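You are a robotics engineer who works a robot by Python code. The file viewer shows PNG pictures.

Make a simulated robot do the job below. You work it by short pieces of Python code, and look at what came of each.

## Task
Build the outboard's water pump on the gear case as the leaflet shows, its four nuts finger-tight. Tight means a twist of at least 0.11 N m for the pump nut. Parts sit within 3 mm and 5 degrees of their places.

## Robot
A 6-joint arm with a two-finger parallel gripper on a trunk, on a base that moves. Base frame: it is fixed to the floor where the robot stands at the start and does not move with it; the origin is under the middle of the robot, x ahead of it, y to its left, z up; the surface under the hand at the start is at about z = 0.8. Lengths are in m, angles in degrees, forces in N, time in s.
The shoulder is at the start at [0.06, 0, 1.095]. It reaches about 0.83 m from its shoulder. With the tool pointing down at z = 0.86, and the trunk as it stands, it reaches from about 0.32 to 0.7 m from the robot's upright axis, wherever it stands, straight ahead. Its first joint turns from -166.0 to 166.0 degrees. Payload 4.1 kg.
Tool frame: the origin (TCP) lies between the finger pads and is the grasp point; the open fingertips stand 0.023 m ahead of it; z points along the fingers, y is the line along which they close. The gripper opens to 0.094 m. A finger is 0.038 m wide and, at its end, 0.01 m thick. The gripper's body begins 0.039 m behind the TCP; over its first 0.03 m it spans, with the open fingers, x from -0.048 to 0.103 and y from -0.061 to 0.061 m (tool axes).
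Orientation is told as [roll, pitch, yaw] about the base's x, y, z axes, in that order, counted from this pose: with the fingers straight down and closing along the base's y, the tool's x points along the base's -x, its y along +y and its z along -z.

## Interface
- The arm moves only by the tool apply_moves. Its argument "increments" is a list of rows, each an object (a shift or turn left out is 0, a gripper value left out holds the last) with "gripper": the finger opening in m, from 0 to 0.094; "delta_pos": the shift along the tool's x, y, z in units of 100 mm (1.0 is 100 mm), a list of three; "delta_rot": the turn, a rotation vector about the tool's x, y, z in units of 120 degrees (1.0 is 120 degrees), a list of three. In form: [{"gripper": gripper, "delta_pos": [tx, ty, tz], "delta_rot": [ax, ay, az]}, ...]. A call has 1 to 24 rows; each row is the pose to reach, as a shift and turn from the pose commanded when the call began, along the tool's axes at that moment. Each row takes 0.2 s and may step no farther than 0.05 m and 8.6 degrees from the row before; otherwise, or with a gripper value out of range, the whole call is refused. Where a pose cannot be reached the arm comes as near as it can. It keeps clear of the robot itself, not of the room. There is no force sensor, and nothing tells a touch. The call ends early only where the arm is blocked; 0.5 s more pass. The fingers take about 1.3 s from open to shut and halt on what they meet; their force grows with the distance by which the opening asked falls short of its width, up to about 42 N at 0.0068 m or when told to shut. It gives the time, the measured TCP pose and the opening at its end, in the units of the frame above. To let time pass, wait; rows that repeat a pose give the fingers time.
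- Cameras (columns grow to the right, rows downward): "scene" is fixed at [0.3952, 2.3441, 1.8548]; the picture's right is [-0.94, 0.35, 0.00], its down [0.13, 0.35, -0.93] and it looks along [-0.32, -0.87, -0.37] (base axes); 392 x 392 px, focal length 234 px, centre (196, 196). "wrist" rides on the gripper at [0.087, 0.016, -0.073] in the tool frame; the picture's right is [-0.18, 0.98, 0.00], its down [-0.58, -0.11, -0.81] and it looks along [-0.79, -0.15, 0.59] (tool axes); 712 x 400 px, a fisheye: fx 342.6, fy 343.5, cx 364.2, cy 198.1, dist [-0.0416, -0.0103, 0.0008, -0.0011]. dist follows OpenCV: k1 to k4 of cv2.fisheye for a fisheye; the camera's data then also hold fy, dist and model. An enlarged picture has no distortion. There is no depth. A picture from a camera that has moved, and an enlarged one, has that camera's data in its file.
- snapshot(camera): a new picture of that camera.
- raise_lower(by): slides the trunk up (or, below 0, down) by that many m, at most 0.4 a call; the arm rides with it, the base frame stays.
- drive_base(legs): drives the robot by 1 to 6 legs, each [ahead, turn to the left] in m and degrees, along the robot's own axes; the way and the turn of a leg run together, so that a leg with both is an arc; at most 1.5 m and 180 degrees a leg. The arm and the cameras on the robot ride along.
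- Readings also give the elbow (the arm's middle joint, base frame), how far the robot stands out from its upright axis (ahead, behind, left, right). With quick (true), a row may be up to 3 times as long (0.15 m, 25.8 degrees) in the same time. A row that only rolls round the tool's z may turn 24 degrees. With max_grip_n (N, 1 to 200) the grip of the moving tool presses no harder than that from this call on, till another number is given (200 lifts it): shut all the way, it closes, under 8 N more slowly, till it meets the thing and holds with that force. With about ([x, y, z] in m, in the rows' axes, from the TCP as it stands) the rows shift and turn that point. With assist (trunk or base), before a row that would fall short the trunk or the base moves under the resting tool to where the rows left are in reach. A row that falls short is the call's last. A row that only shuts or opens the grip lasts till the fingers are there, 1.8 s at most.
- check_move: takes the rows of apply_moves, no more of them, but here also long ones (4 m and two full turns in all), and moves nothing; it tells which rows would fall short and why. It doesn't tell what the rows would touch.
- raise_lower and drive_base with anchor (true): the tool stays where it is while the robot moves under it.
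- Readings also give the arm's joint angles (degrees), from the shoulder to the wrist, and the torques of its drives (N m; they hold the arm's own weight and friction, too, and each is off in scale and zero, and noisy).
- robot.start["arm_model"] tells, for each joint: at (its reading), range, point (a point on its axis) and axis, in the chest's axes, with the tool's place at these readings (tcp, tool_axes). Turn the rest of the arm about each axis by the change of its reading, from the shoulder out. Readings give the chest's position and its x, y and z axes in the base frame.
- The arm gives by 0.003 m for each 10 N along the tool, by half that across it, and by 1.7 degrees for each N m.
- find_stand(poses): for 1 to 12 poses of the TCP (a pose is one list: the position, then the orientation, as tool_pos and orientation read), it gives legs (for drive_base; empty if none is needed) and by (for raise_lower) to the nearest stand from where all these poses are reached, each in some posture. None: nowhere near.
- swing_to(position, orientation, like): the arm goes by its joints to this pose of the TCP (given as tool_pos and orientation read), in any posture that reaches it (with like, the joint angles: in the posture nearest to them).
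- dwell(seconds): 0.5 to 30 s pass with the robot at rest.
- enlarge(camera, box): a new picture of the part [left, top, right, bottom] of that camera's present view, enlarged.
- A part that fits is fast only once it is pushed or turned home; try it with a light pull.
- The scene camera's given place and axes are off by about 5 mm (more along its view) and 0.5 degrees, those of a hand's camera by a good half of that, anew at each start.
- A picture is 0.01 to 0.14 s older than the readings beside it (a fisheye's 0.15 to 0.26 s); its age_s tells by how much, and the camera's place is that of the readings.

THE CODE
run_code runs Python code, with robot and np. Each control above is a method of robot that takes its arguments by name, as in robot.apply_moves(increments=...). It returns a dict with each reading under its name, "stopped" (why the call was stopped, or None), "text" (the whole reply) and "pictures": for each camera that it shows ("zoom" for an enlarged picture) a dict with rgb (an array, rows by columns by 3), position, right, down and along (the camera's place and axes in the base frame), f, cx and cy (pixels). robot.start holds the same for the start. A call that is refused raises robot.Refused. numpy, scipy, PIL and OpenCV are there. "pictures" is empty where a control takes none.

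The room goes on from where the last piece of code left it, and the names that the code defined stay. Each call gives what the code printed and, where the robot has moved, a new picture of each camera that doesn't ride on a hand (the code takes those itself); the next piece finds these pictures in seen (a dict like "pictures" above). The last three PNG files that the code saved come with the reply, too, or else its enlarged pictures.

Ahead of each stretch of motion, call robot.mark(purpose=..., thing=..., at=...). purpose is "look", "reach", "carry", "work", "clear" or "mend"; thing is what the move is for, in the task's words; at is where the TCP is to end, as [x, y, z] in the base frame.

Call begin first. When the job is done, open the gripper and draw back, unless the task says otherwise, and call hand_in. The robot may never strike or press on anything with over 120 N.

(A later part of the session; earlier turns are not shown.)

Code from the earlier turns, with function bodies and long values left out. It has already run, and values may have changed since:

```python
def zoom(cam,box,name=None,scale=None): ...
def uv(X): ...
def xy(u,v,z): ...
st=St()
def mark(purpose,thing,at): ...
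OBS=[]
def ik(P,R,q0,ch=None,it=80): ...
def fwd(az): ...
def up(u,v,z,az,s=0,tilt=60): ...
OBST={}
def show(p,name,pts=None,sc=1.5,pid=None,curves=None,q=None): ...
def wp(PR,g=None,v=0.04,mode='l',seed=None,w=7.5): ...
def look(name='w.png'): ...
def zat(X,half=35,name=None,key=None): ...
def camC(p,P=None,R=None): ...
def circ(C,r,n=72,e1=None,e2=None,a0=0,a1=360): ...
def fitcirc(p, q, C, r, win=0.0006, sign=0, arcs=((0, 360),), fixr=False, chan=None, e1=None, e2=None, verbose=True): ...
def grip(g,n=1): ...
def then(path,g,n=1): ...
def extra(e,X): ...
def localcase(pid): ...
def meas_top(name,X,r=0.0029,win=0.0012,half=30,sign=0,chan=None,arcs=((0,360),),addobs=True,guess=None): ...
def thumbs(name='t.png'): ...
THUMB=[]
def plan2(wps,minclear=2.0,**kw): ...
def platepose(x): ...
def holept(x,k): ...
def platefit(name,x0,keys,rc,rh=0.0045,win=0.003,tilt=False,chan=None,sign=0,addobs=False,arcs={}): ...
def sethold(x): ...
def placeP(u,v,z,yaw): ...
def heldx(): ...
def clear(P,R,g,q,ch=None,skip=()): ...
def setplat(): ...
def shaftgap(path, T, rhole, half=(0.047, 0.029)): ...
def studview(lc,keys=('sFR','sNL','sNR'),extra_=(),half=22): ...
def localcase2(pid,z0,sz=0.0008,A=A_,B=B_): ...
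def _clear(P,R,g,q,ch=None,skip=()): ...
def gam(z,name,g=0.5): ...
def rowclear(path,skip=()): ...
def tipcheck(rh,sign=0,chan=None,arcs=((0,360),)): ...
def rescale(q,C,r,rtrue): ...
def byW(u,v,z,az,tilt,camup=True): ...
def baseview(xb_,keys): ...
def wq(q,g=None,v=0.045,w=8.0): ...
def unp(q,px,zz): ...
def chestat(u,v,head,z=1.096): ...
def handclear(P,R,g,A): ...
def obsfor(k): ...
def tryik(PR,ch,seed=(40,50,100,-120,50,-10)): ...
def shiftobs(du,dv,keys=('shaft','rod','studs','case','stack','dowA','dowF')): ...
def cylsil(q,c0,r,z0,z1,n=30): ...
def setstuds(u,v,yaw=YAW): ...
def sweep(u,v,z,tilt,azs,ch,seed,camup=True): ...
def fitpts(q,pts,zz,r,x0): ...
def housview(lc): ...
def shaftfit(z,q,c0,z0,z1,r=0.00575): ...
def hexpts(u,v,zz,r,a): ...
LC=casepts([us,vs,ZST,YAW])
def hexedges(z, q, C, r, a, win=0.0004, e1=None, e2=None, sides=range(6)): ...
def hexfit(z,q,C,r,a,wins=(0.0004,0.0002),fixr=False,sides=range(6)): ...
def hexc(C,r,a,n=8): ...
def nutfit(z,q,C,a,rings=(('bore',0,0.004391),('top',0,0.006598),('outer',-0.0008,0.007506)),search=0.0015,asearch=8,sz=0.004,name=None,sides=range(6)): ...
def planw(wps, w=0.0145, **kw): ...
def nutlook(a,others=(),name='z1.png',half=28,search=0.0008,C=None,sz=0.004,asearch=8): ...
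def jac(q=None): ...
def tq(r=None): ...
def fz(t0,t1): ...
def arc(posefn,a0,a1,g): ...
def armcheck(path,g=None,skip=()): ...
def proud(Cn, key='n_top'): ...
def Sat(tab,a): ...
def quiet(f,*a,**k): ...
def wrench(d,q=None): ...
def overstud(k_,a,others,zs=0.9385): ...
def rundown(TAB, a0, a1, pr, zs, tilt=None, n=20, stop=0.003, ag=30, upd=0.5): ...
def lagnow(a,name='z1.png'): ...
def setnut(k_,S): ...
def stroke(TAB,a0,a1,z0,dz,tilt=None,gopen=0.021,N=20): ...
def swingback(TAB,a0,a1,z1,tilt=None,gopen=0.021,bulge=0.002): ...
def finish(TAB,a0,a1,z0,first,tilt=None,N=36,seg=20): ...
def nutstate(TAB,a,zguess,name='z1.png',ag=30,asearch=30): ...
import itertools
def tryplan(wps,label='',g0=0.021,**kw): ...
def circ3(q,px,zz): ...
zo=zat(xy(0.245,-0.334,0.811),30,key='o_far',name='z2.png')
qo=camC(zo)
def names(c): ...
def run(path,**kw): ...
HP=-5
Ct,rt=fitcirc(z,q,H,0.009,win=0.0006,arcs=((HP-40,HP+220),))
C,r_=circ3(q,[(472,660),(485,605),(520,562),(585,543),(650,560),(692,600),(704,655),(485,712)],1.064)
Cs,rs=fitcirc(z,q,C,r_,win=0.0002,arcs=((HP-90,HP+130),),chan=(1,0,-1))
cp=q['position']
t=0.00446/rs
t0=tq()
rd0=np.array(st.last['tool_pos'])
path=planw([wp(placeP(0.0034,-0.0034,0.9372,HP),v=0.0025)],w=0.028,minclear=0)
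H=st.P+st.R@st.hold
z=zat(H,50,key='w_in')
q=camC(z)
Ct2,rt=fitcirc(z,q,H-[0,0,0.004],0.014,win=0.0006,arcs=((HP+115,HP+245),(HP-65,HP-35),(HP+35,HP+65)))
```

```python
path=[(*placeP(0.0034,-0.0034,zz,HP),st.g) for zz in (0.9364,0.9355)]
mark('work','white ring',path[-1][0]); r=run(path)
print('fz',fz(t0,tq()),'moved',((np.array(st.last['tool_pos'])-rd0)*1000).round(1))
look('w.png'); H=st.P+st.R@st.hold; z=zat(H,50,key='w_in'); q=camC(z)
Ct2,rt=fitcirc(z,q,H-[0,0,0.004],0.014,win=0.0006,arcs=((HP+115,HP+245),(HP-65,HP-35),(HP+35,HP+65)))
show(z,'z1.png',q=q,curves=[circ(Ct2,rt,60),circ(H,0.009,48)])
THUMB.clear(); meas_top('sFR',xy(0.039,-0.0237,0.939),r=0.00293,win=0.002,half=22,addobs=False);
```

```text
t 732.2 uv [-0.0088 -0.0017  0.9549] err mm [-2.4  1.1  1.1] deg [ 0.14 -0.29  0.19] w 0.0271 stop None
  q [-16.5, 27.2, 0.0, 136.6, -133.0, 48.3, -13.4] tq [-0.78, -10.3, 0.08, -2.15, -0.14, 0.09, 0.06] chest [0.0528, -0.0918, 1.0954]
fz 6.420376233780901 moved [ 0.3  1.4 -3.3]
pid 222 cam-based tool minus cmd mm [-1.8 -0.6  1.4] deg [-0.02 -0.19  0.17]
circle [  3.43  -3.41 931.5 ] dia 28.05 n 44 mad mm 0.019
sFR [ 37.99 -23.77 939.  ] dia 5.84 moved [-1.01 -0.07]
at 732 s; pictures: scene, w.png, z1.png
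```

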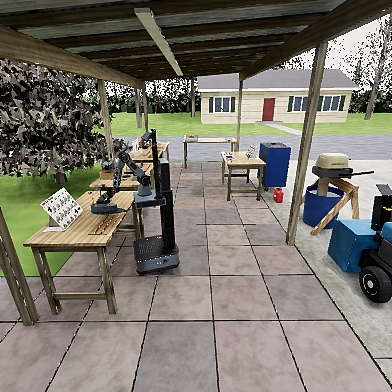

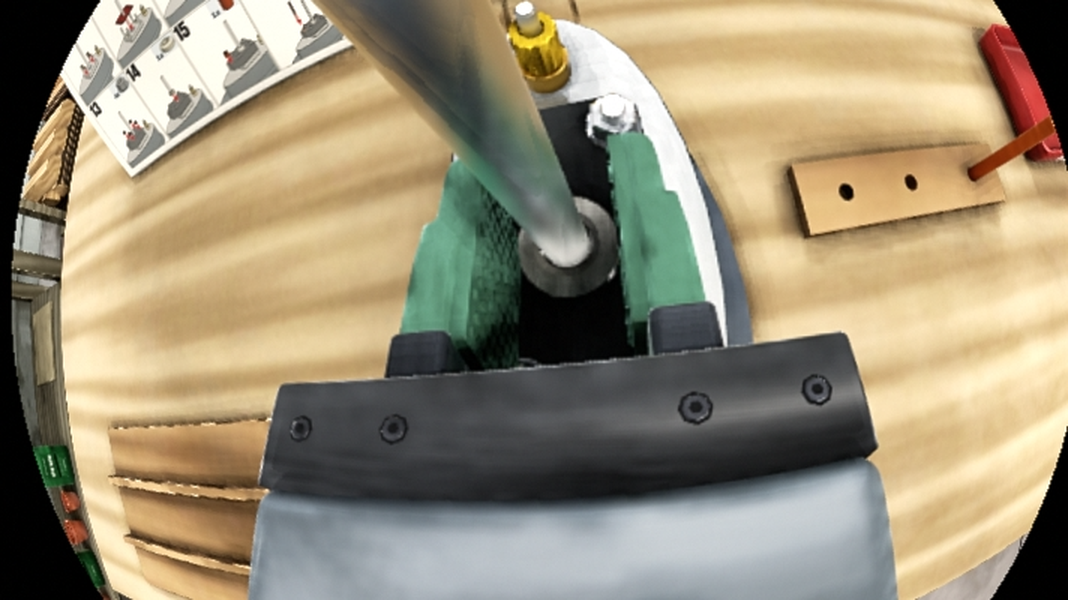

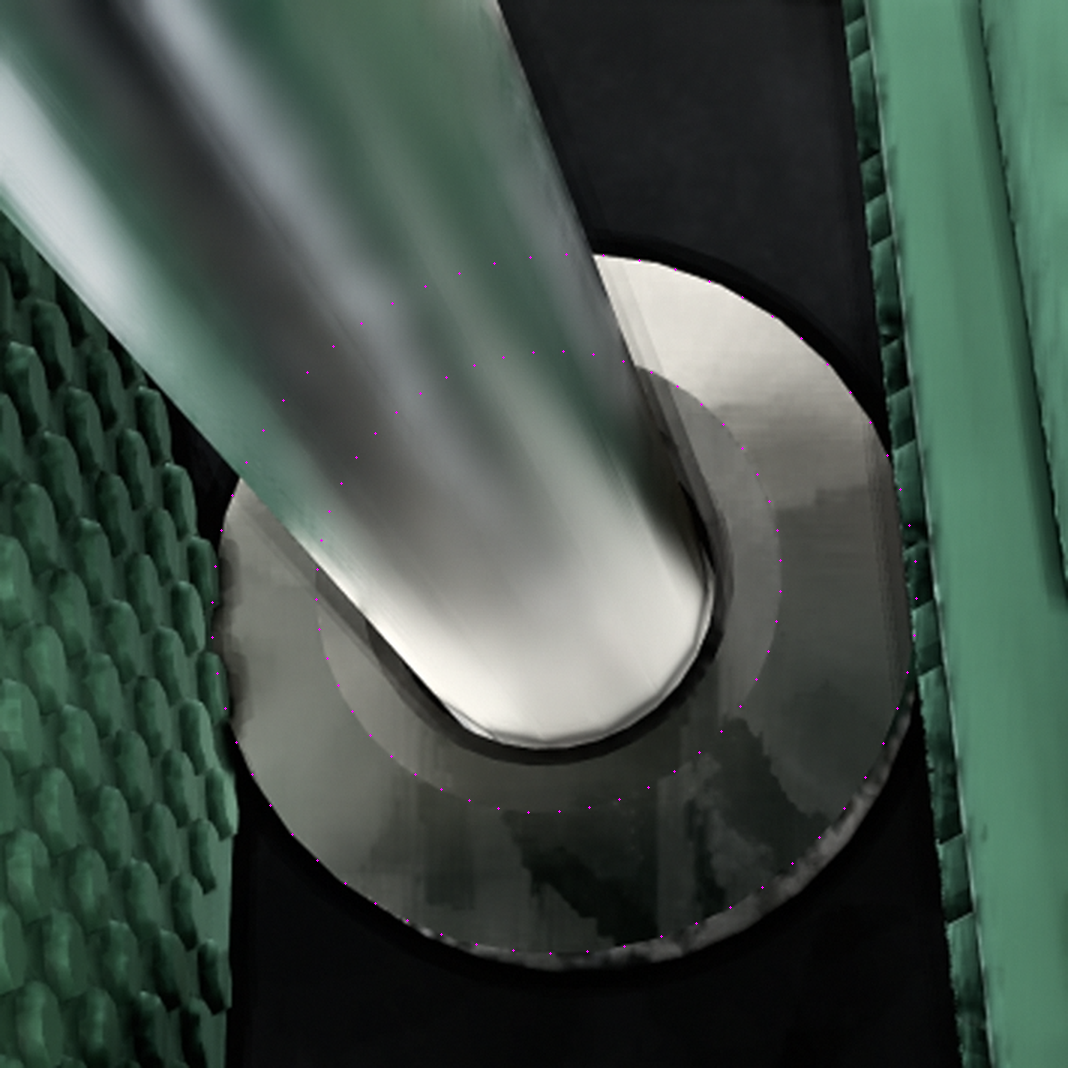

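```python
OBST['ring']=[(*xy(0.0032+0.009*np.cos(t),-0.0037+0.009*np.sin(t),0.931),0.005) for t in np.arange(0,6.28,0.52)]
cO=np.array([0.2469,-0.3368,0.8205]); hO=np.array([-0.0608,-0.003,0.926])
for tl in (48,55):
    for a in (-30,-45,-60,-75):
        P,R=up(cO[0],cO[1],cO[2]-0.006,a,0,tl); q_,e=ik(P,R,np.array([20,72,61,-102,32,-50.]),None,200); print('pick',tl,a,q_.round(0),round(e*1000,1),_clear(P,R,0.03,q_,None,('orange',))[:3])
    for a in (-15,-30,-45,-60,-75):
        P,R=up(hO[0],hO[1],hO[2]+0.0025,a,0,tl); q_,e=ik(P,R,np.array([-20,25,130,-100,50,-25.]),None,200); print('place',tl,a,q_.round(0),round(e*1000,1),_clear(P,R,0.026,q_,None,())[:3])
```

```text
pick 48 -30 [  29.   66.   72. -108.   14.  -59.] 0.0 [(16.7, 'tip', 'bench'), (36.6, 'bump', 'bench'), (39.1, 'bump', 'tray')]
pick 48 -45 [ 26.  69.  66. -83.  27. -71.] 0.0 [(16.7, 'tip', 'bench'), (36.6, 'bump', 'bench'), (39.6, 'body', 'tray')]
pick 48 -60 [ 23.  74.  55. -68.  41. -75.] 0.0 [(16.7, 'tip', 'bench'), (36.6, 'bump', 'bench'), (47.0, 'body', 'bench')]
pick 48 -75 [ 22.  83.  36. -57.  57. -78.] 0.0 [(16.7, 'tip', 'bench'), (36.6, 'bump', 'bench'), (47.0, 'body', 'bench')]
place 48 -15 [ -24.   19.  140. -103.   39.  -28.] 0.0 [(1.8, 'tip', 'hous'), (16.7, 'finger', 'hous'), (38.5, 'block', 'hous')]
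place 48 -30 [-26.  23. 133. -83.  46. -33.] 0.0 [(1.8, 'tip', 'hous'), (16.8, 'finger', 'hous'), (39.0, 'block', 'hous')]
place 48 -45 [-27.  26. 126. -67.  54. -35.] 0.0 [(1.8, 'tip', 'hous'), (16.6, 'finger', 'hous'), (38.9, 'block', 'hous')]
place 48 -60 [-27.  30. 118. -55.  62. -35.] 0.0 [(1.8, 'tip', 'hous'), (12.2, 'finger', 'sNL'), (37.9, 'block', 'sNL')]
place 48 -75 [-25.  34. 111. -45.  69. -33.] 0.0 [(1.8, 'tip', 'hous'), (6.2, 'finger', 'sNL'), (30.3, 'body', 'shaft')]
pick 55 -30 [  28.   66.   76. -133.   22.  -33.] 0.0 [(16.7, 'tip', 'bench'), (28.5, 'bump', 'bench'), (31.0, 'body', 'tray')]
pick 55 -45 [  25.   69.   69. -101.   31.  -53.] 0.0 [(16.7, 'tip', 'bench'), (28.5, 'bump', 'bench'), (34.8, 'body', 'tray')]
pick 55 -60 [ 22.  74.  58. -80.  43. -63.] 0.0 [(16.7, 'tip', 'bench'), (28.5, 'bump', 'bench'), (41.4, 'body', 'bench')]
pick 55 -75 [ 20.  84.  38. -65.  59. -71.] 0.0 [(16.7, 'tip', 'bench'), (28.5, 'bump', 'bench'), (41.4, 'body', 'bench')]
place 55 -15 [ -26.   22.  141. -108.   48.  -20.] 0.0 [(1.8, 'tip', 'hous'), (14.8, 'finger', 'hous'), (36.4, 'block', 'hous')]
place 55 -30 [-29.  25. 134. -88.  53. -26.] 0.0 [(1.8, 'tip', 'hous'), (15.0, 'finger', 'hous'), (36.7, 'block', 'hous')]
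place 55 -45 [-30.  29. 126. -71.  60. -29.] 0.0 [(1.8, 'tip', 'hous'), (14.8, 'finger', 'hous'), (36.7, 'block', 'hous')]
place 55 -60 [-29.  34. 117. -58.  67. -31.] 0.0 [(1.8, 'tip', 'hous'), (11.9, 'finger', 'sNL'), (36.4, 'block', 'hous')]
place 55 -75 [-27.  38. 109. -48.  75. -30.] 0.0 [(1.8, 'tip', 'hous'), (5.9, 'finger', 'sNL'), (30.8, 'block', 'sNL')]
at 732 s; pictures: none, as the robot has not moved
```

```python
TO=53; AO=-40; st.box=None
Pa,Ra=st.P.copy(),st.R.copy()
for (u1,v1,z1,a1),(u2,v2,z2,a2) in itertools.product(((-0.035,-0.06,0.965,-18),(-0.03,-0.09,0.97,-20)),((0.06,-0.21,0.97,-25),(0.08,-0.24,0.965,-30))):
    wps=[wp((Pa-0.008*fwd(HP)+[0,0,0.014],Ra),g=0.036,v=0.012),wp(up(-0.032,-0.004,0.958,-8,0,59),v=0.025),wp(up(u1,v1,z1,a1,0,57),v=0.035,mode='j'),wp(up(u2,v2,z2,a2,0,55),g=0.032,v=0.043,mode='j'),wp(up(cO[0]-0.01,cO[1]+0.005,0.88,AO,0,TO),v=0.04,mode='j'),wp(up(cO[0],cO[1],0.840,AO,0,TO),v=0.022)]
    tryplan(wps,f'{u1} {v1} {u2}',g0=0.036,skip=('ring',))
```

```text
-0.035 -0.06 0.06  19  [ -20.   15.   73. -132.   25.  -57.] [  26.   64.  143. -101.   48.  -14.]   clear [('tip', 'hous', 1.8, 0), ('tip', 'shaft', 2.2, 3), ('finger', 'sNR', 6.1, 0), ('bump', 'hous', 7.7, 0), ('camera', 'shaft', 12.0, 0)] 
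-0.035 -0.06 0.08  19  [ -20.   15.   73. -132.   25.  -57.] [  26.   64.  143. -101.   48.  -14.]   clear [('tip', 'hous', 1.8, 0), ('tip', 'shaft', 2.2, 3), ('finger', 'sNR', 6.1, 0), ('bump', 'hous', 7.7, 0), ('camera', 'shaft', 12.0, 0)] 
-0.03 -0.09 0.06  19  [ -19.   14.   73. -132.   25.  -57.] [  26.   64.  144. -101.   48.  -14.]   clear [('tip', 'shaft', 1.0, 3), ('tip', 'hous', 1.9, 0), ('finger', 'sNR', 6.1, 0), ('bump', 'hous', 7.8, 0), ('camera', 'shaft', 12.1, 0)] 
-0.03 -0.09 0.08  19  [ -19.   14.   73. -132.   25.  -57.] [  26.   64.  144. -101.   48.  -14.]   clear [('tip', 'shaft', 1.0, 3), ('tip', 'hous', 1.9, 0), ('finger', 'sNR', 6.1, 0), ('bump', 'hous', 7.8, 0), ('camera', 'shaft', 12.1, 0)]
at 732 s; pictures: none, as the robot has not moved
```

```python
for (u0,a0),(u1,v1,z1,a1) in itertools.product(((-0.040,-12),(-0.046,-18)),((-0.045,-0.06,0.965,-28),(-0.04,-0.08,0.97,-30))):
    wps=[wp((Pa-0.008*fwd(HP)+[0,0,0.014],Ra),g=0.036,v=0.012),wp(up(u0,0.001,0.958,a0,0,59),v=0.02),wp(up(u1,v1,z1,a1,0,57),v=0.03,mode='j'),wp(up(0.07,-0.23,0.965,-30,0,55),g=0.032,v=0.043,mode='j'),wp(up(cO[0]-0.01,cO[1]+0.005,0.88,AO,0,TO),v=0.04,mode='j'),wp(up(cO[0],cO[1],0.840,AO,0,TO),v=0.022)]
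    tryplan(wps,f'{u0} {a0} {u1} {v1}',g0=0.036,skip=('ring',))
```

```text
-0.04 -12 -0.045 -0.06  20  [ -23.   17.   73. -132.   25.  -57.] [  26.   64.  140. -101.   50.  -14.]   clear [('tip', 'hous', 1.9, 0), ('finger', 'sNR', 6.2, 0), ('bump', 'hous', 7.8, 0), ('tip', 'shaft', 10.2, 4), ('tip', 'sNR', 11.1, 2)] 
-0.04 -12 -0.04 -0.08  20  [ -23.   15.   73. -132.   25.  -57.] [  26.   64.  141. -101.   49.  -14.]   clear [('tip', 'hous', 1.9, 0), ('finger', 'sNR', 6.2, 0), ('bump', 'hous', 7.8, 0), ('tip', 'shaft', 8.4, 4), ('tip', 'sNR', 11.1, 2)] 
-0.046 -18 -0.045 -0.06  20  [ -25.   17.   73. -132.   25.  -57.] [  26.   64.  140. -100.   51.  -14.]   clear [('tip', 'hous', 2.0, 0), ('finger', 'sNR', 6.2, 0), ('bump', 'hous', 7.9, 0), ('tip', 'sNR', 10.1, 2), ('camera', 'shaft', 12.2, 0)] 
-0.046 -18 -0.04 -0.08  20  [ -25.   16.   73. -132.   25.  -57.] [  26.   64.  140. -100.   51.  -14.]   clear [('tip', 'hous', 2.0, 0), ('finger', 'sNR', 6.2, 0), ('bump', 'hous', 7.9, 0), ('tip', 'sNR', 10.0, 2), ('camera', 'shaft', 12.3, 0)]
at 732 s; pictures: none, as the robot has not moved
```

```python
mark('clear','white ring',st.P); r=run(grip(0.036))
look(None); z=zat(xy(0.0034,-0.0034,0.9375),50,key='w_rel',name='z2.png')
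wps=[wp((Pa-0.008*fwd(HP)+[0,0,0.015],Ra),g=0.036,v=0.012),wp(up(-0.046,0.001,0.958,-18,0,59),v=0.02),wp(up(-0.045,-0.06,0.965,-28,0,57),v=0.03,mode='j'),wp(up(0.07,-0.23,0.965,-30,0,55),g=0.032,v=0.042,mode='j'),wp(up(cO[0]-0.01,cO[1]+0.005,0.88,AO,0,TO),v=0.04,mode='j'),wp(up(cO[0],cO[1],0.840,AO,0,TO),v=0.022)]
path=plan2(wps,skip=('ring',),minclear=1.5)
mark('reach','orange grommet',path[-1][0]); r=run(path)
look('w.png'); z=zat(xy(*cO),32,key='o_pre',name='z1.png')
zoom('scene',[98,196,110,208],'s.png',2);
```

```text
t 733.0 uv [-0.0085 -0.0026  0.9544] err mm [-2.2  0.1  0.6] deg [ 0.09 -0.04  0.23] w 0.0361 stop None
  q [-16.6, 27.3, 0.0, 136.5, -132.9, 48.2, -13.5] tq [-0.49, -11.74, 0.26, -2.63, -0.15, 0.56, 0.07] chest [0.0529, -0.0918, 1.0953]
pid 223 cam-based tool minus cmd mm [-0.9  0.7  0.4] deg [ 0.08 -0.15  0.14]
20 rows; end q [  26.   64.   73. -102.   25.  -56.] range [ -25.   17.   73. -132.   25.  -57.] [  26.   64.  140. -100.   51.  -14.]
  clear [('tip', 'hous', 2.1, 0), ('finger', 'sNR', 6.3, 0), ('bump', 'hous', 8.0, 0), ('tip', 'sNR', 10.7, 2), ('camera', 'shaft', 12.2, 0)]
t 737.5 uv [ 0.2397 -0.331   0.8671] err mm [-1.9  1.4 -1.9] deg [0.17 0.1  0.36] w 0.032 stop None
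  q [26.2, 64.0, 0.0, 73.7, -103.2, 25.0, -55.4] tq [-0.11, -23.13, 0.11, -5.94, -0.44, 0.54, 0.03] chest [0.0531, -0.0918, 1.0953]
pid 224 cam-based tool minus cmd mm [-1.5  1.9 -1.1] deg [0.15 0.15 0.27]
at 738 s; pictures: scene, w.png, z1.png, s.png
```

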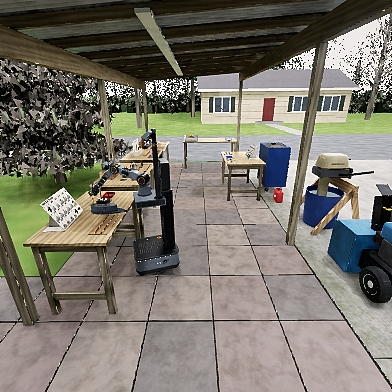

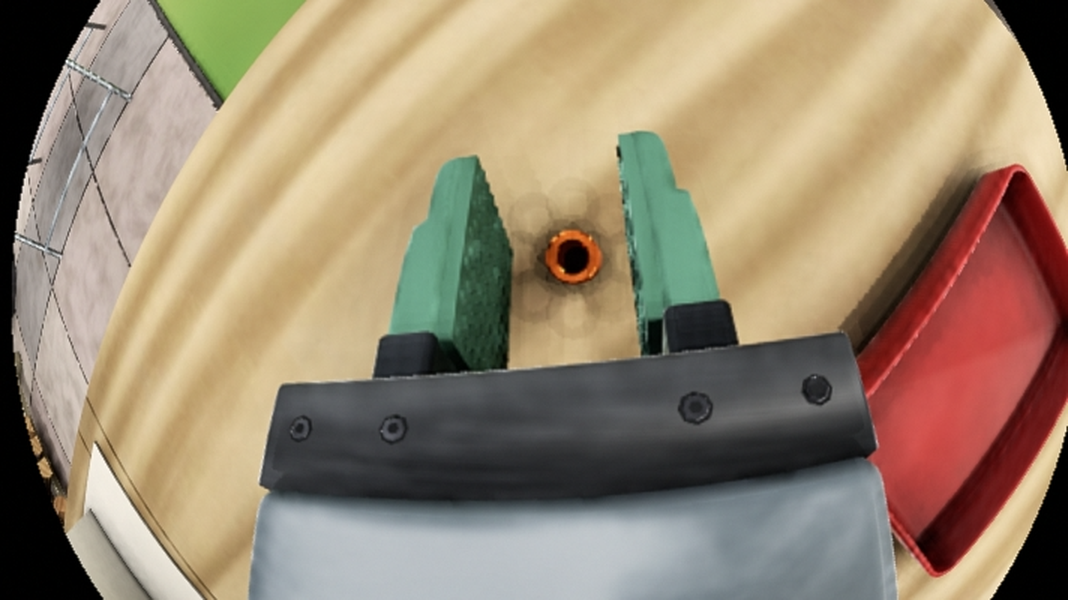

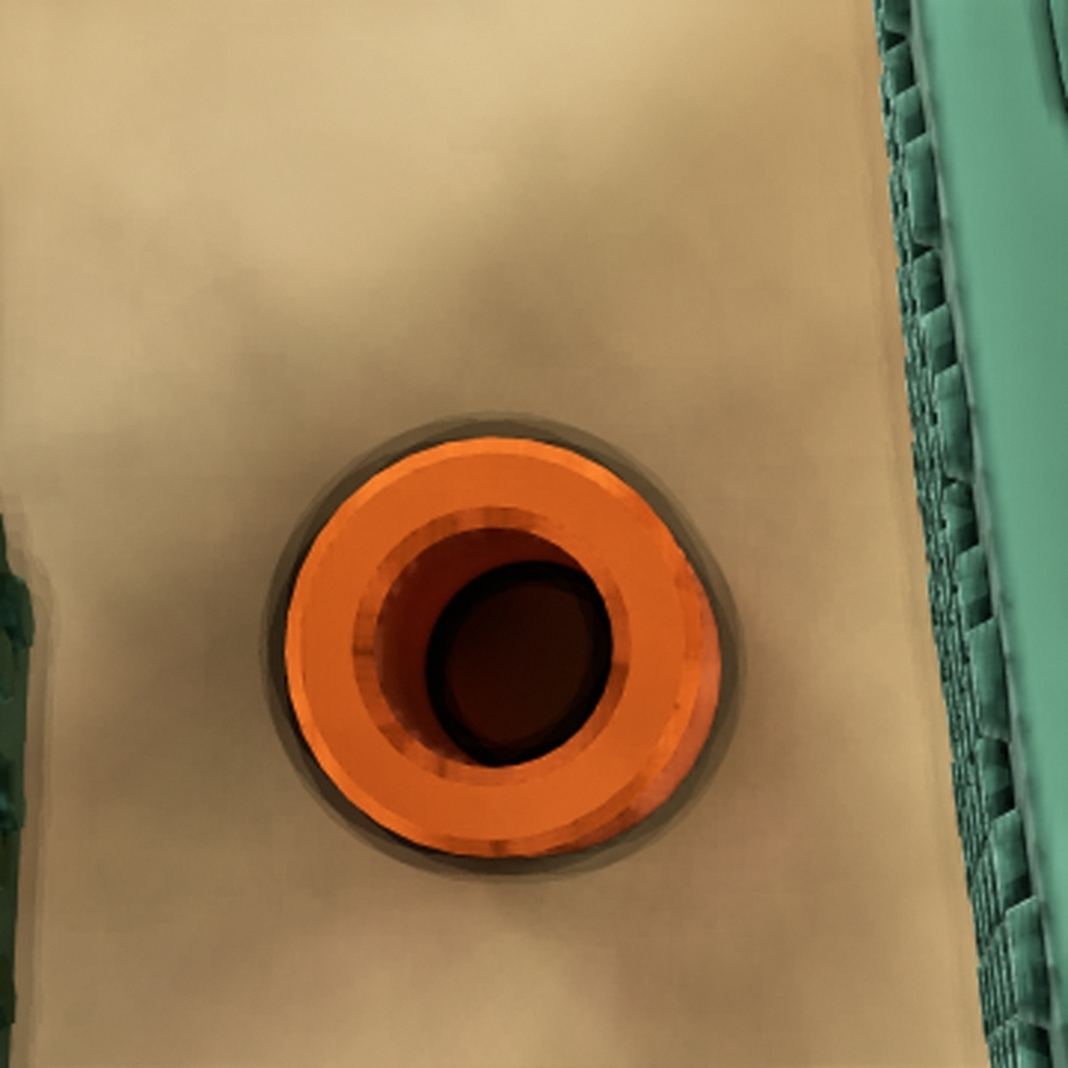

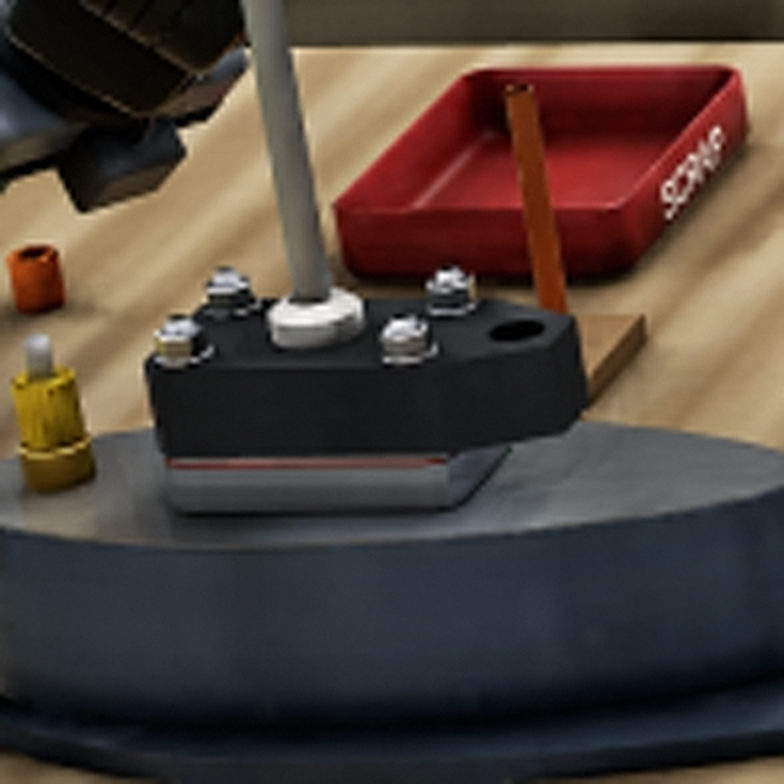

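```python
q=camC(z); out={}
for nm,px,zz,kw in (('outer',[(286,645),(497,436),(704,645),(497,856),(350,497)],0.8205,dict(arcs=((AO-30,AO+180),))),('chamf',[(352,645),(490,506),(630,645),(490,785)],0.8213,{}),('bore',[(374,648),(493,528),(612,648),(493,768)],0.8205,{})):
    C,r_=circ3(q,px,zz); C,r_=fitcirc(z,q,C,r_,win=0.0003,**kw); out[nm]=(C,r_)
C,r_=circ3(q,[(426,668),(440,615),(480,574),(530,560),(575,568),(440,722)],0.8018); Cb,rb=fitcirc(z,q,C,r_,win=0.0003,sign=1,arcs=((AO-15,AO+125),),chan=(1,0,0))
cp=q['position']; print(uv(cp))
for nm,(C,r_) in out.items():
    d=C-cp; t=((Cb-cp)[:2]@d[:2])/(d[:2]@d[:2]); X=cp+t*d; print(nm,(uv(X)*1000).round(2),'dia',round(2000*r_*t,2))
# two-view height of the chamfer's rim
C2,r2=circ3(qo,[(475,525),(565,448),(662,525),(570,600),(500,470),(640,478)],0.8213); C2,r2=fitcirc(zo,qo,C2,r2,win=0.0003,arcs=((200,340),))
C1=out['chamf'][0]; d1=C1-cp; d2=C2-qo['position']; tt=np.linalg.lstsq(np.c_[d1,-d2],qo['position']-cp,rcond=None)[0]; print('two views',(uv(cp+tt[0]*d1)*1000).round(2),(uv(qo['position']+tt[1]*d2)*1000).round(2))
show(z,'z1.png',q=q,curves=[circ(C,r_,48) for C,r_ in out.values()]+[circ(Cb,rb,48)])
```

```text
circle [ 246.73 -334.66  820.5 ] dia 17.31 n 70 mad mm 0.014
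circle [ 246.71 -334.66  821.3 ] dia 11.52 n 108 mad mm 0.013
circle [ 246.72 -334.66  820.5 ] dia 9.93 n 115 mad mm 0.011
circle [ 246.76 -334.72  801.8 ] dia 9.91 n 47 mad mm 0.01
[ 0.2288 -0.3389  0.985 ]
outer [ 246.74 -334.66  820.41] dia 17.32
chamf [ 246.74 -334.65  821.03] dia 11.54
bore [ 246.74 -334.65  820.29] dia 9.94
circle [ 247.03 -336.13  821.3 ] dia 11.6 n 47 mad mm 0.012
two views [ 246.58 -334.69  822.48] [ 247.23 -334.85  822.55]
at 738 s; pictures: z1.png
```

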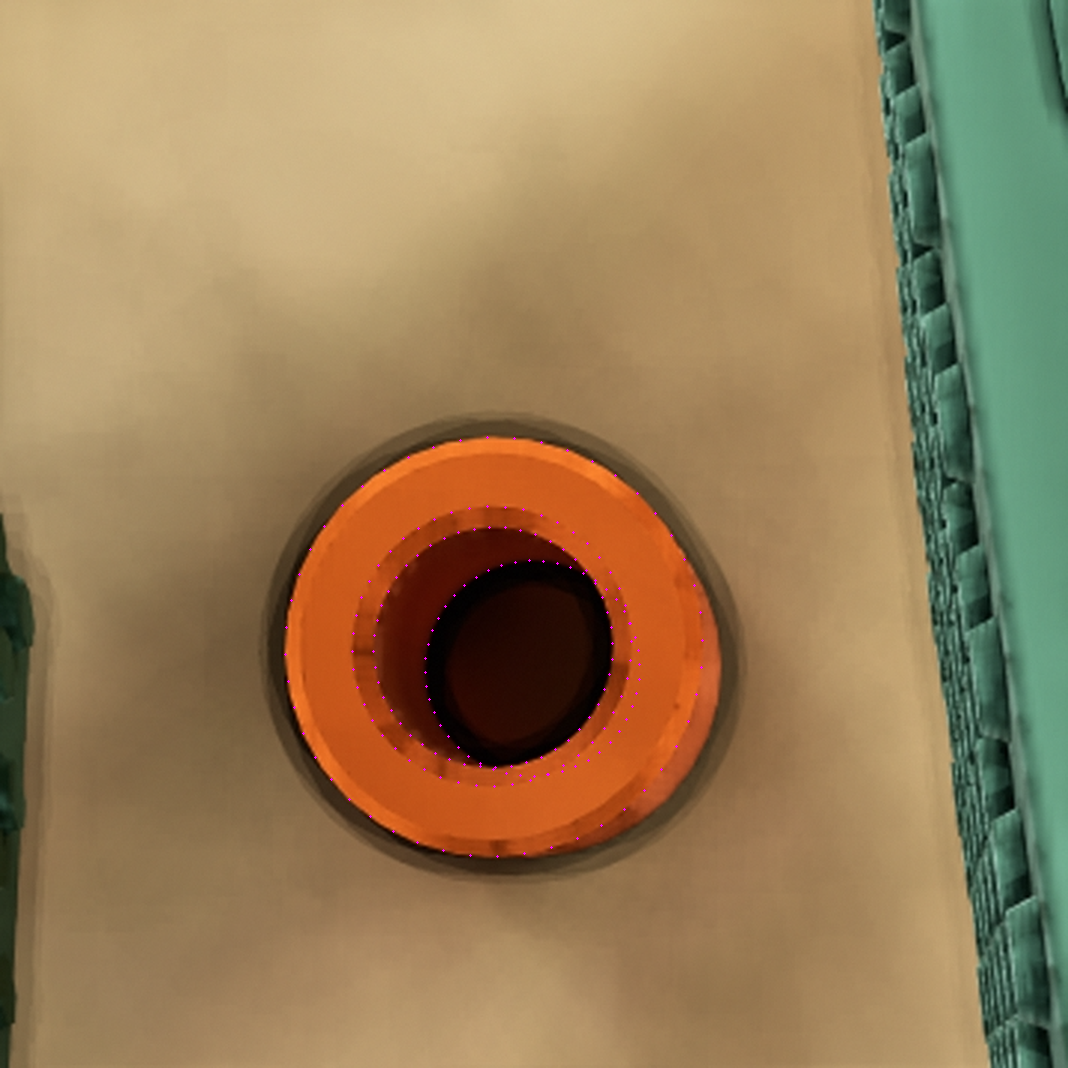

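```python
cO=np.array([0.2467,-0.33466,0.8213])
path=plan2([wp(up(cO[0],cO[1],0.826,AO,-0.0005,TO),g=0.028,v=0.010),wp(up(cO[0],cO[1],cO[2]-0.0062,AO,-0.0005,TO),g=0.028,v=0.007)],skip=('orange',))
mark('reach','orange grommet',path[-1][0]); r=run(then(path,0.012),max_grip_n=30)
look('w.png'); z=zat(xy(*cO),32,key='o_grip'); q=camC(z)
Ct,rt=fitcirc(z,q,xy(*cO),0.00577,win=0.0006); Cbo,rbo=fitcirc(z,q,Ct-[0,0,0.0008],0.00497,win=0.0002); Cb,rb=fitcirc(z,q,Ct-[0,0,0.0193],0.00497,win=0.0004,sign=1,arcs=((AO-15,AO+125),),chan=(1,0,0))
show(z,'z1.png',q=q,curves=[circ(Ct,rt,48),circ(Cbo,rbo,48),circ(Cb,rb,48),circ(Cbo,0.00865,60)])
```

```text
5 rows; end q [  26.   67.   71. -105.   26.  -53.] range [  26.   64.   71. -105.   25.  -56.] [  26.   67.   73. -103.   26.  -53.]
  clear [('tip', 'bench', 17.3, 4), ('bump', 'bench', 31.5, 4), ('body', 'tray', 35.1, 4), ('body', 'bench', 43.6, 4), ('bump', 'tray', 50.5, 4)]
t 739.7 uv [ 0.2406 -0.3307  0.8422] err mm [-1.2 -0.2 -1.9] deg [0.17 0.1  0.36] w 0.0161 stop None
  q [26.0, 67.5, 0.0, 71.7, -106.1, 25.6, -52.1] tq [-0.01, -23.2, 0.06, -6.1, -0.35, 0.64, 0.02] chest [0.0531, -0.0919, 1.0953]
pid 225 cam-based tool minus cmd mm [-0.5  0.5 -1.8] deg [0.2  0.17 0.19]
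circle [ 246.99 -334.73  821.3 ] dia 11.6 n 106 mad mm 0.009
circle [ 247.   -334.72  820.5 ] dia 9.99 n 109 mad mm 0.013
circle [ 246.99 -334.73  802.  ] dia 9.95 n 47 mad mm 0.008
at 740 s; pictures: scene, w.png, z1.png
```

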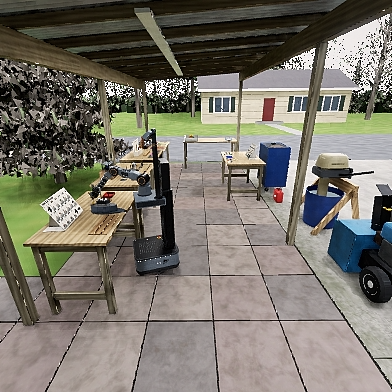

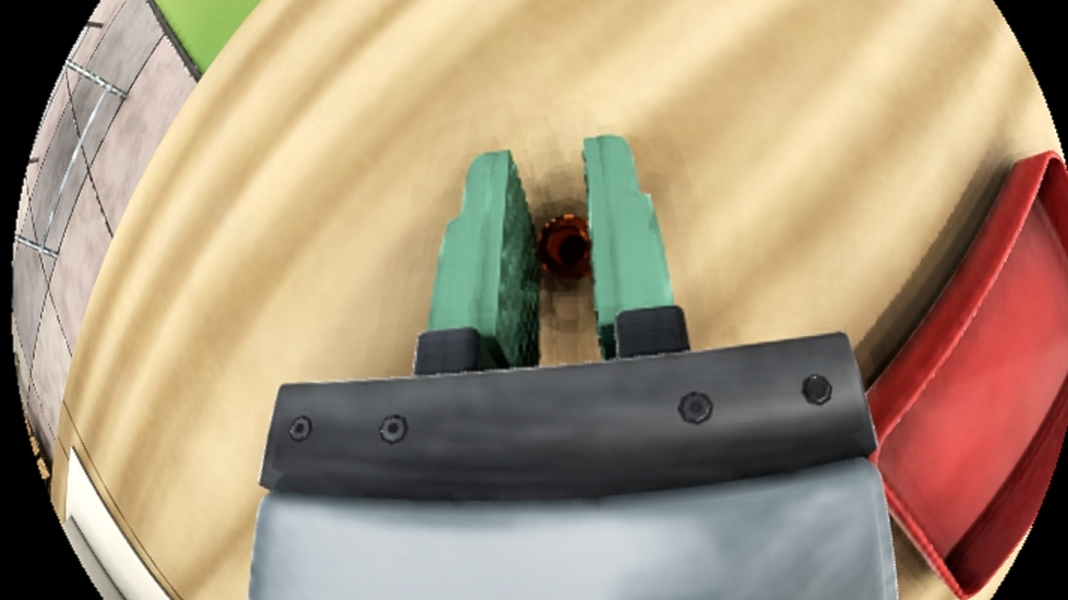

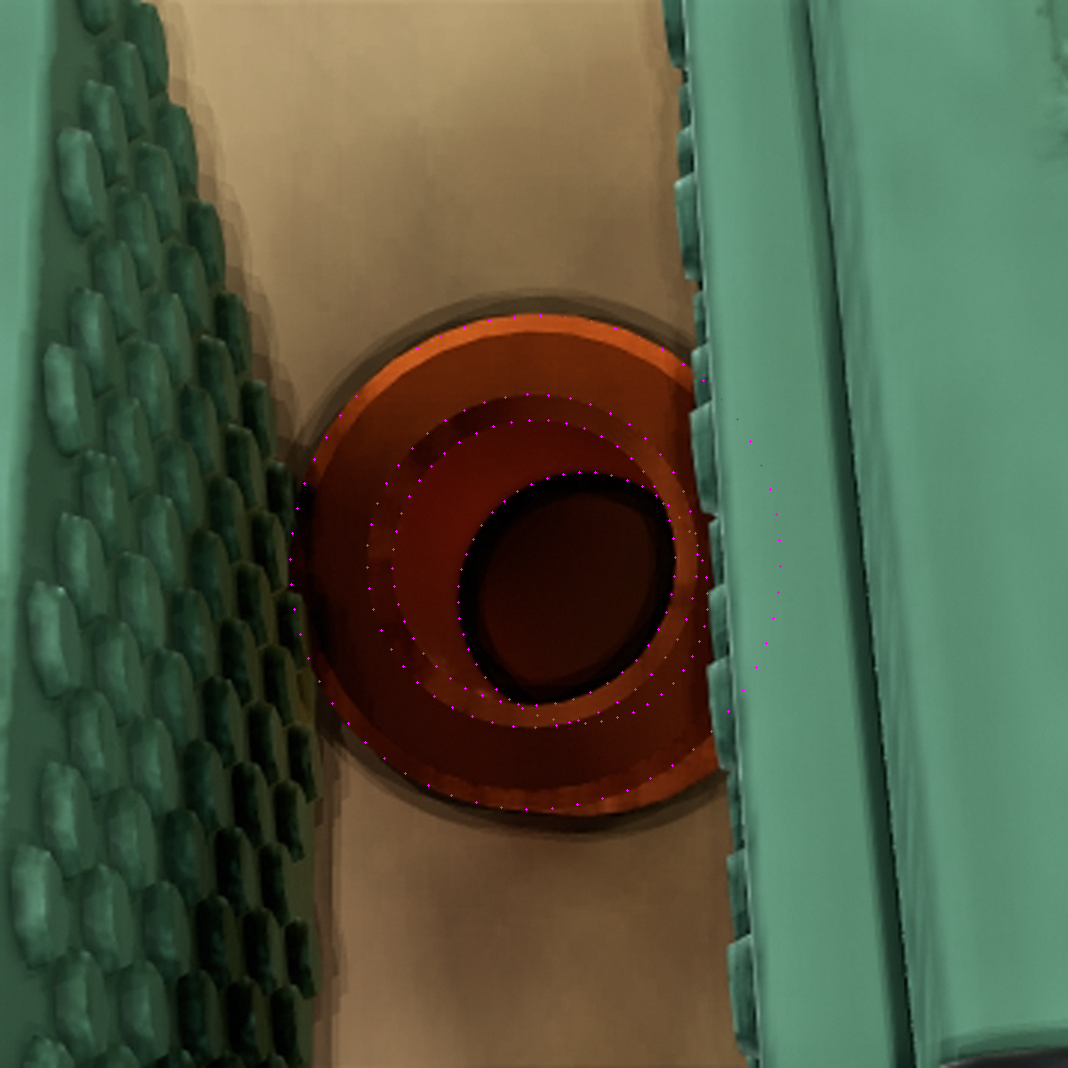

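```python
OBST.pop('orange',None); cO2=np.array([0.24693,-0.33475,0.8218]); sethold(np.r_[cO2,AO,0,0]); st.box=((-0.0087,-0.0087,-0.020),(0.0087,0.0087,0)); st.boxskip=()
HO=-35; hO=np.array([-0.0606,-0.0027])
for via,via2 in itertools.product(((0.06,-0.22,0.985,-32),(0.04,-0.19,0.985,-30)),((-0.055,-0.06,0.975,-33),(-0.05,-0.08,0.975,-33))):
    wps=[wp(placeP(cO2[0]-0.005,cO2[1],0.875,AO),v=0.025),wp(placeP(*via),v=0.042,mode='j',w=7),wp(placeP(*via2),v=0.04,mode='j'),wp(placeP(hO[0],hO[1]-0.003,0.965,HO),v=0.025),wp(placeP(hO[0],hO[1],0.951,HO),v=0.009)]
    tryplan(wps,str(via)+str(via2),g0=0.017)
```

```text
(0.06, -0.22, 0.985, -32)(-0.055, -0.06, 0.975, -33)  19  [ -29.   15.   72. -114.   26.  -56.] [ 26.  66. 138. -78.  54. -32.]   clear [('part', 'hous', 4.3, 18), ('tip', 'sNL', 14.6, 18), ('part', 'sNR', 14.7, 15), ('tip', 'bench', 24.1, 0), ('tip', 'sNR', 26.9, 14)] 
(0.06, -0.22, 0.985, -32)(-0.05, -0.08, 0.975, -33)  19  [ -29.   14.   72. -114.   26.  -56.] [ 26.  66. 139. -78.  54. -32.]   clear [('part', 'hous', 4.3, 18), ('part', 'sNR', 13.8, 15), ('tip', 'sNL', 14.6, 18), ('tip', 'bench', 24.4, 0), ('tip', 'sNR', 25.2, 14)] 
(0.04, -0.19, 0.985, -30)(-0.055, -0.06, 0.975, -33)  19  [ -29.   15.   72. -113.   26.  -56.] [ 26.  66. 138. -78.  54. -32.]   clear [('part', 'hous', 4.3, 18), ('tip', 'sNL', 14.6, 18), ('part', 'sNR', 14.7, 15), ('tip', 'bench', 24.0, 0), ('tip', 'sNR', 26.8, 14)] 
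(0.04, -0.19, 0.985, -30)(-0.05, -0.08, 0.975, -33)  19  [ -29.   14.   72. -114.   26.  -56.] [ 26.  66. 139. -78.  54. -32.]   clear [('part', 'hous', 4.3, 18), ('part', 'sNR', 13.8, 15), ('tip', 'sNL', 14.6, 18), ('tip', 'bench', 24.2, 0), ('tip', 'sNR', 25.1, 14)]
at 740 s; pictures: none, as the robot has not moved
```

```python
wps=[wp(placeP(cO2[0]-0.005,cO2[1],0.875,AO),v=0.025),wp(placeP(0.06,-0.22,0.985,-32),v=0.041,mode='j',w=7),wp(placeP(-0.055,-0.06,0.977,-33),v=0.04,mode='j'),wp(placeP(hO[0],hO[1]-0.003,0.967,HO),v=0.025),wp(placeP(hO[0],hO[1],0.951,HO),v=0.009)]
path=planw(wps,w=0.017,minclear=3)
mark('carry','orange grommet',path[-1][0]); r=run(path)
look('w.png'); H=st.P+st.R@st.hold; z=zat(H,36,key='o_top'); q=camC(z)
Ct,rt=fitcirc(z,q,H,0.00577,win=0.0004); Cb,rb=fitcirc(z,q,Ct-[0,0,0.0193],0.00497,win=0.0004,sign=1,arcs=((HO-15,HO+125),),chan=(1,0,0))
zz=dict(z); zz['rgb']=(np.clip(z['rgb']/120.,0,1)**0.55*255).astype(np.uint8)
show(zz,'z1.png',q=q,curves=[circ(Ct,rt,48),circ(Cb,rb,48),circ(xy(hO[0],hO[1],0.926),0.0089,60)])
THUMB.clear()
for kk in ('sNL','sNR','sFR'): meas_top(kk,xy(*(uv(LC[kk])[:2]+[0.001,0.0006]),0.9388),r=0.00293,win=0.002,half=22)
thumbs()
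```

```text
20 rows; end q [-29.  23. 131. -79.  54. -32.] range [ -29.   14.   72. -115.   26.  -56.] [ 26.  66. 138. -78.  54. -32.]
  clear [('part', 'hous', 4.3, 19), ('tip', 'sNL', 14.6, 19), ('part', 'sNR', 16.5, 15), ('tip', 'bench', 23.8, 0), ('tip', 'shaft', 27.4, 16)]
t 744.0 uv [-0.0686  0.0005  0.9712] err mm [-2.4 -0.6 -2.1] deg [-0.01 -0.16  0.22] w 0.0161 stop None
  q [-28.9, 23.2, 0.0, 131.9, -79.8, 53.4, -31.1] tq [-0.38, -13.3, 0.13, -3.8, -0.48, 0.81, 0.06] chest [0.0531, -0.0917, 1.0953]
pid 226 cam-based tool minus cmd mm [-1.5 -1.2 -2. ] deg [ 0.03 -0.03  0.34]
circle [-60.59  -2.69 951.  ] dia 11.54 n 116 mad mm 0.011
circle [-60.59  -2.72 931.7 ] dia 9.88 n 47 mad mm 0.009
sNL [-30.42  18.76 938.8 ] dia 5.77 moved [1.96 2.08]
sNR [-33.54 -22.4  938.8 ] dia 5.9 moved [-0.74  0.92]
sFR [ 38.23 -23.35 938.8 ] dia 5.94 moved [-0.96  0.73]
at 744 s; pictures: scene, w.png, z1.png, t.png
```

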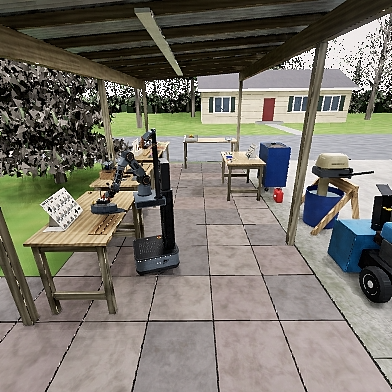

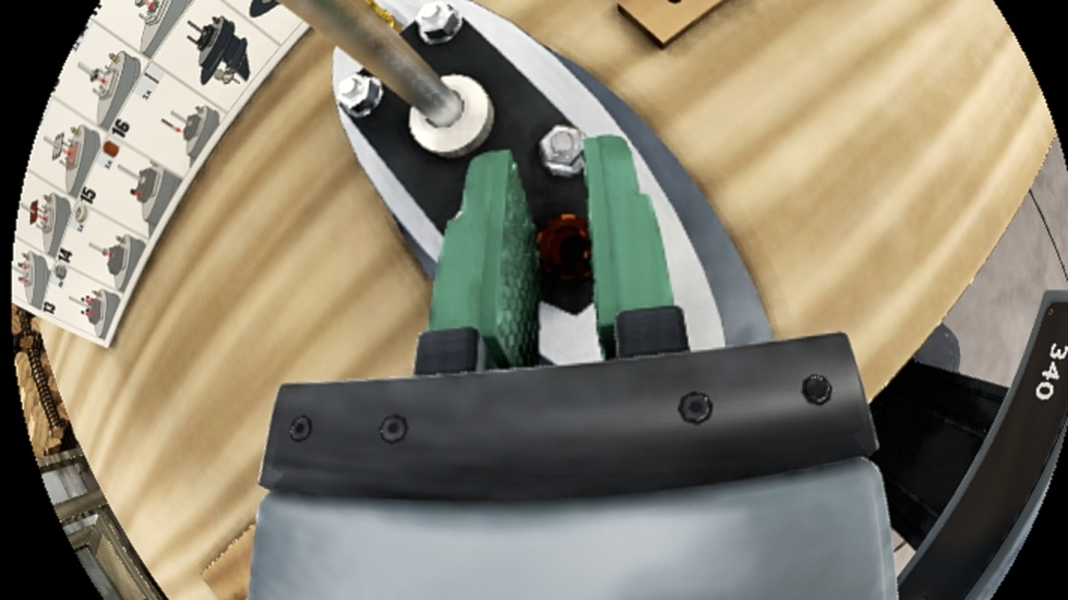

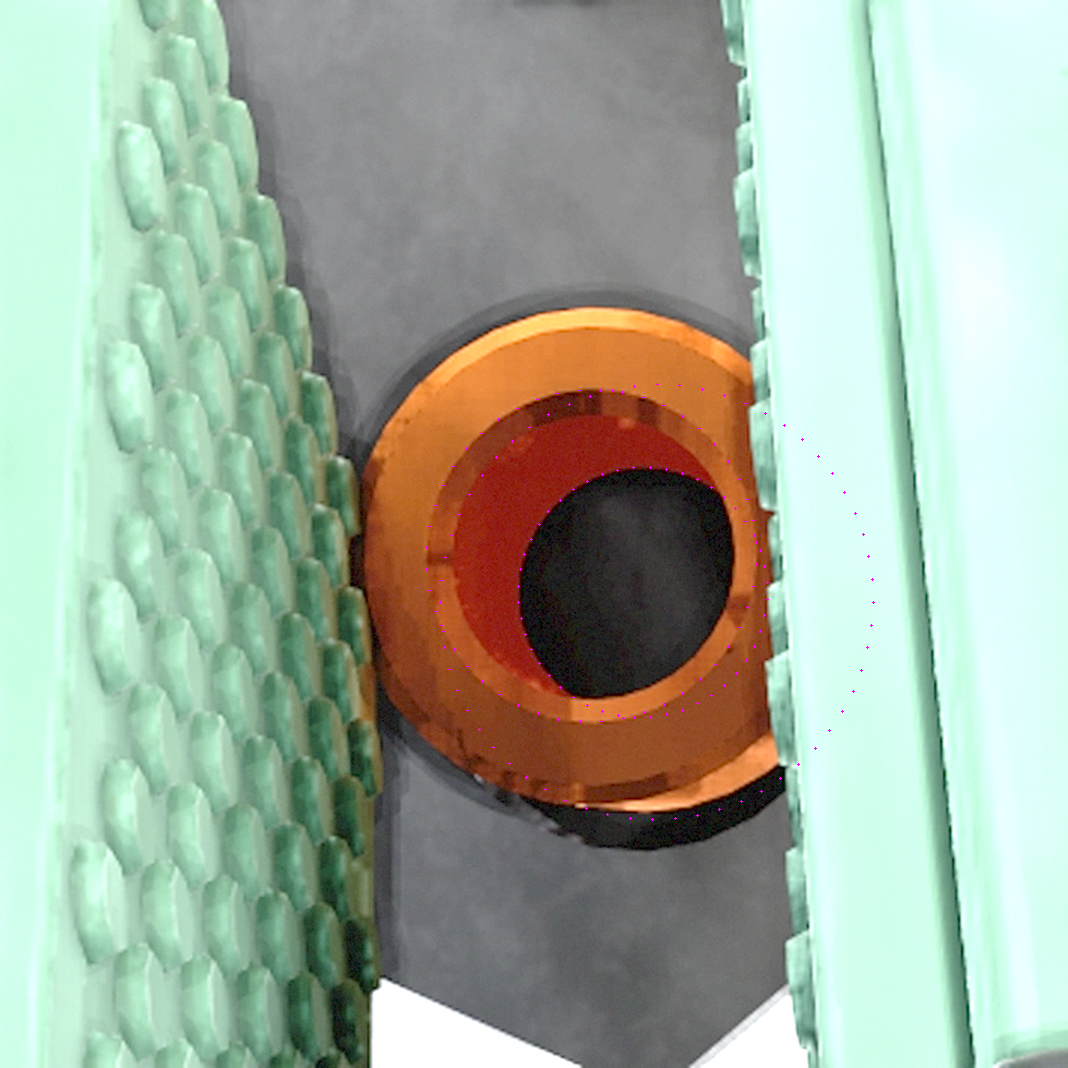

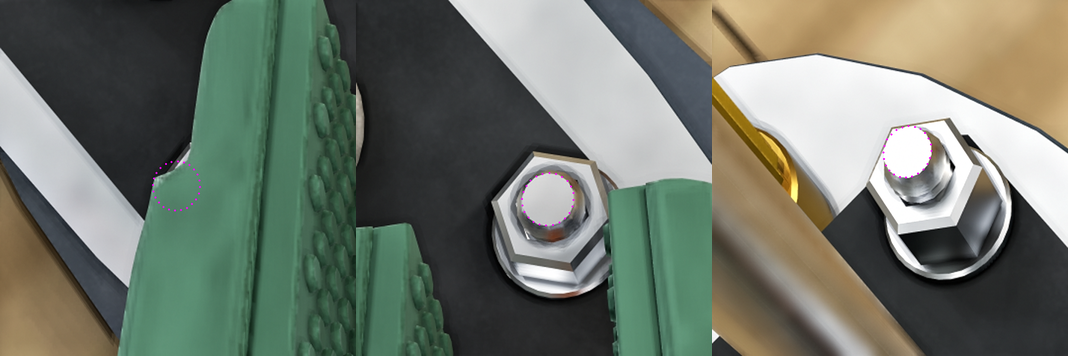

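```python
OBS[:]=[o for o in OBS if not (o[1]==226 and o[2]=='sNL')]
THUMB.clear(); meas_top('sFL',xy(0.0385,0.0166,0.9388),r=0.00293,win=0.002,half=22); thumbs()
xl=localcase2(226,0.939,0.002)
c_,s_=np.cos(np.radians(xl[3])),np.sin(np.radians(xl[3])); print('hole from studs',((xl[:2]-0.064*np.array([c_,s_]))*1000).round(2))
zh=xl[2]-0.0129
pts=[(560,830),(590,843),(620,849),(655,850),(690,845),(720,833),(750,817),(780,795)]
S_,e_=fitpts(q,pts,zh,0.0089,[-0.0615,-0.002]); print(S_,e_)
Ch,rh=fitcirc(z,q,xy(S_[0]/1000,S_[1]/1000,zh),0.0089,win=0.0003,sign=1,arcs=((HO+165,HO+222),),fixr=True)
show(zz,'z1.png',q=q,curves=[circ(Ch,0.0089,60)])
```

```text
sFL [ 38.67  16.55 938.8 ] dia 5.91 moved [ 0.17 -0.05]
local case [  2.85  -2.93 938.29] -0.71 res [ 0.3 -0.2 -0.1  0.7 -0.3 -0.5 -0.6 -0.4]
hole from studs [-61.15  -2.13]
[-61.05  -1.41] 0.13
circle [-61.05  -1.29 925.39] dia 17.8 n 18 mad mm 0.02
at 744 s; pictures: t.png, z1.png
```

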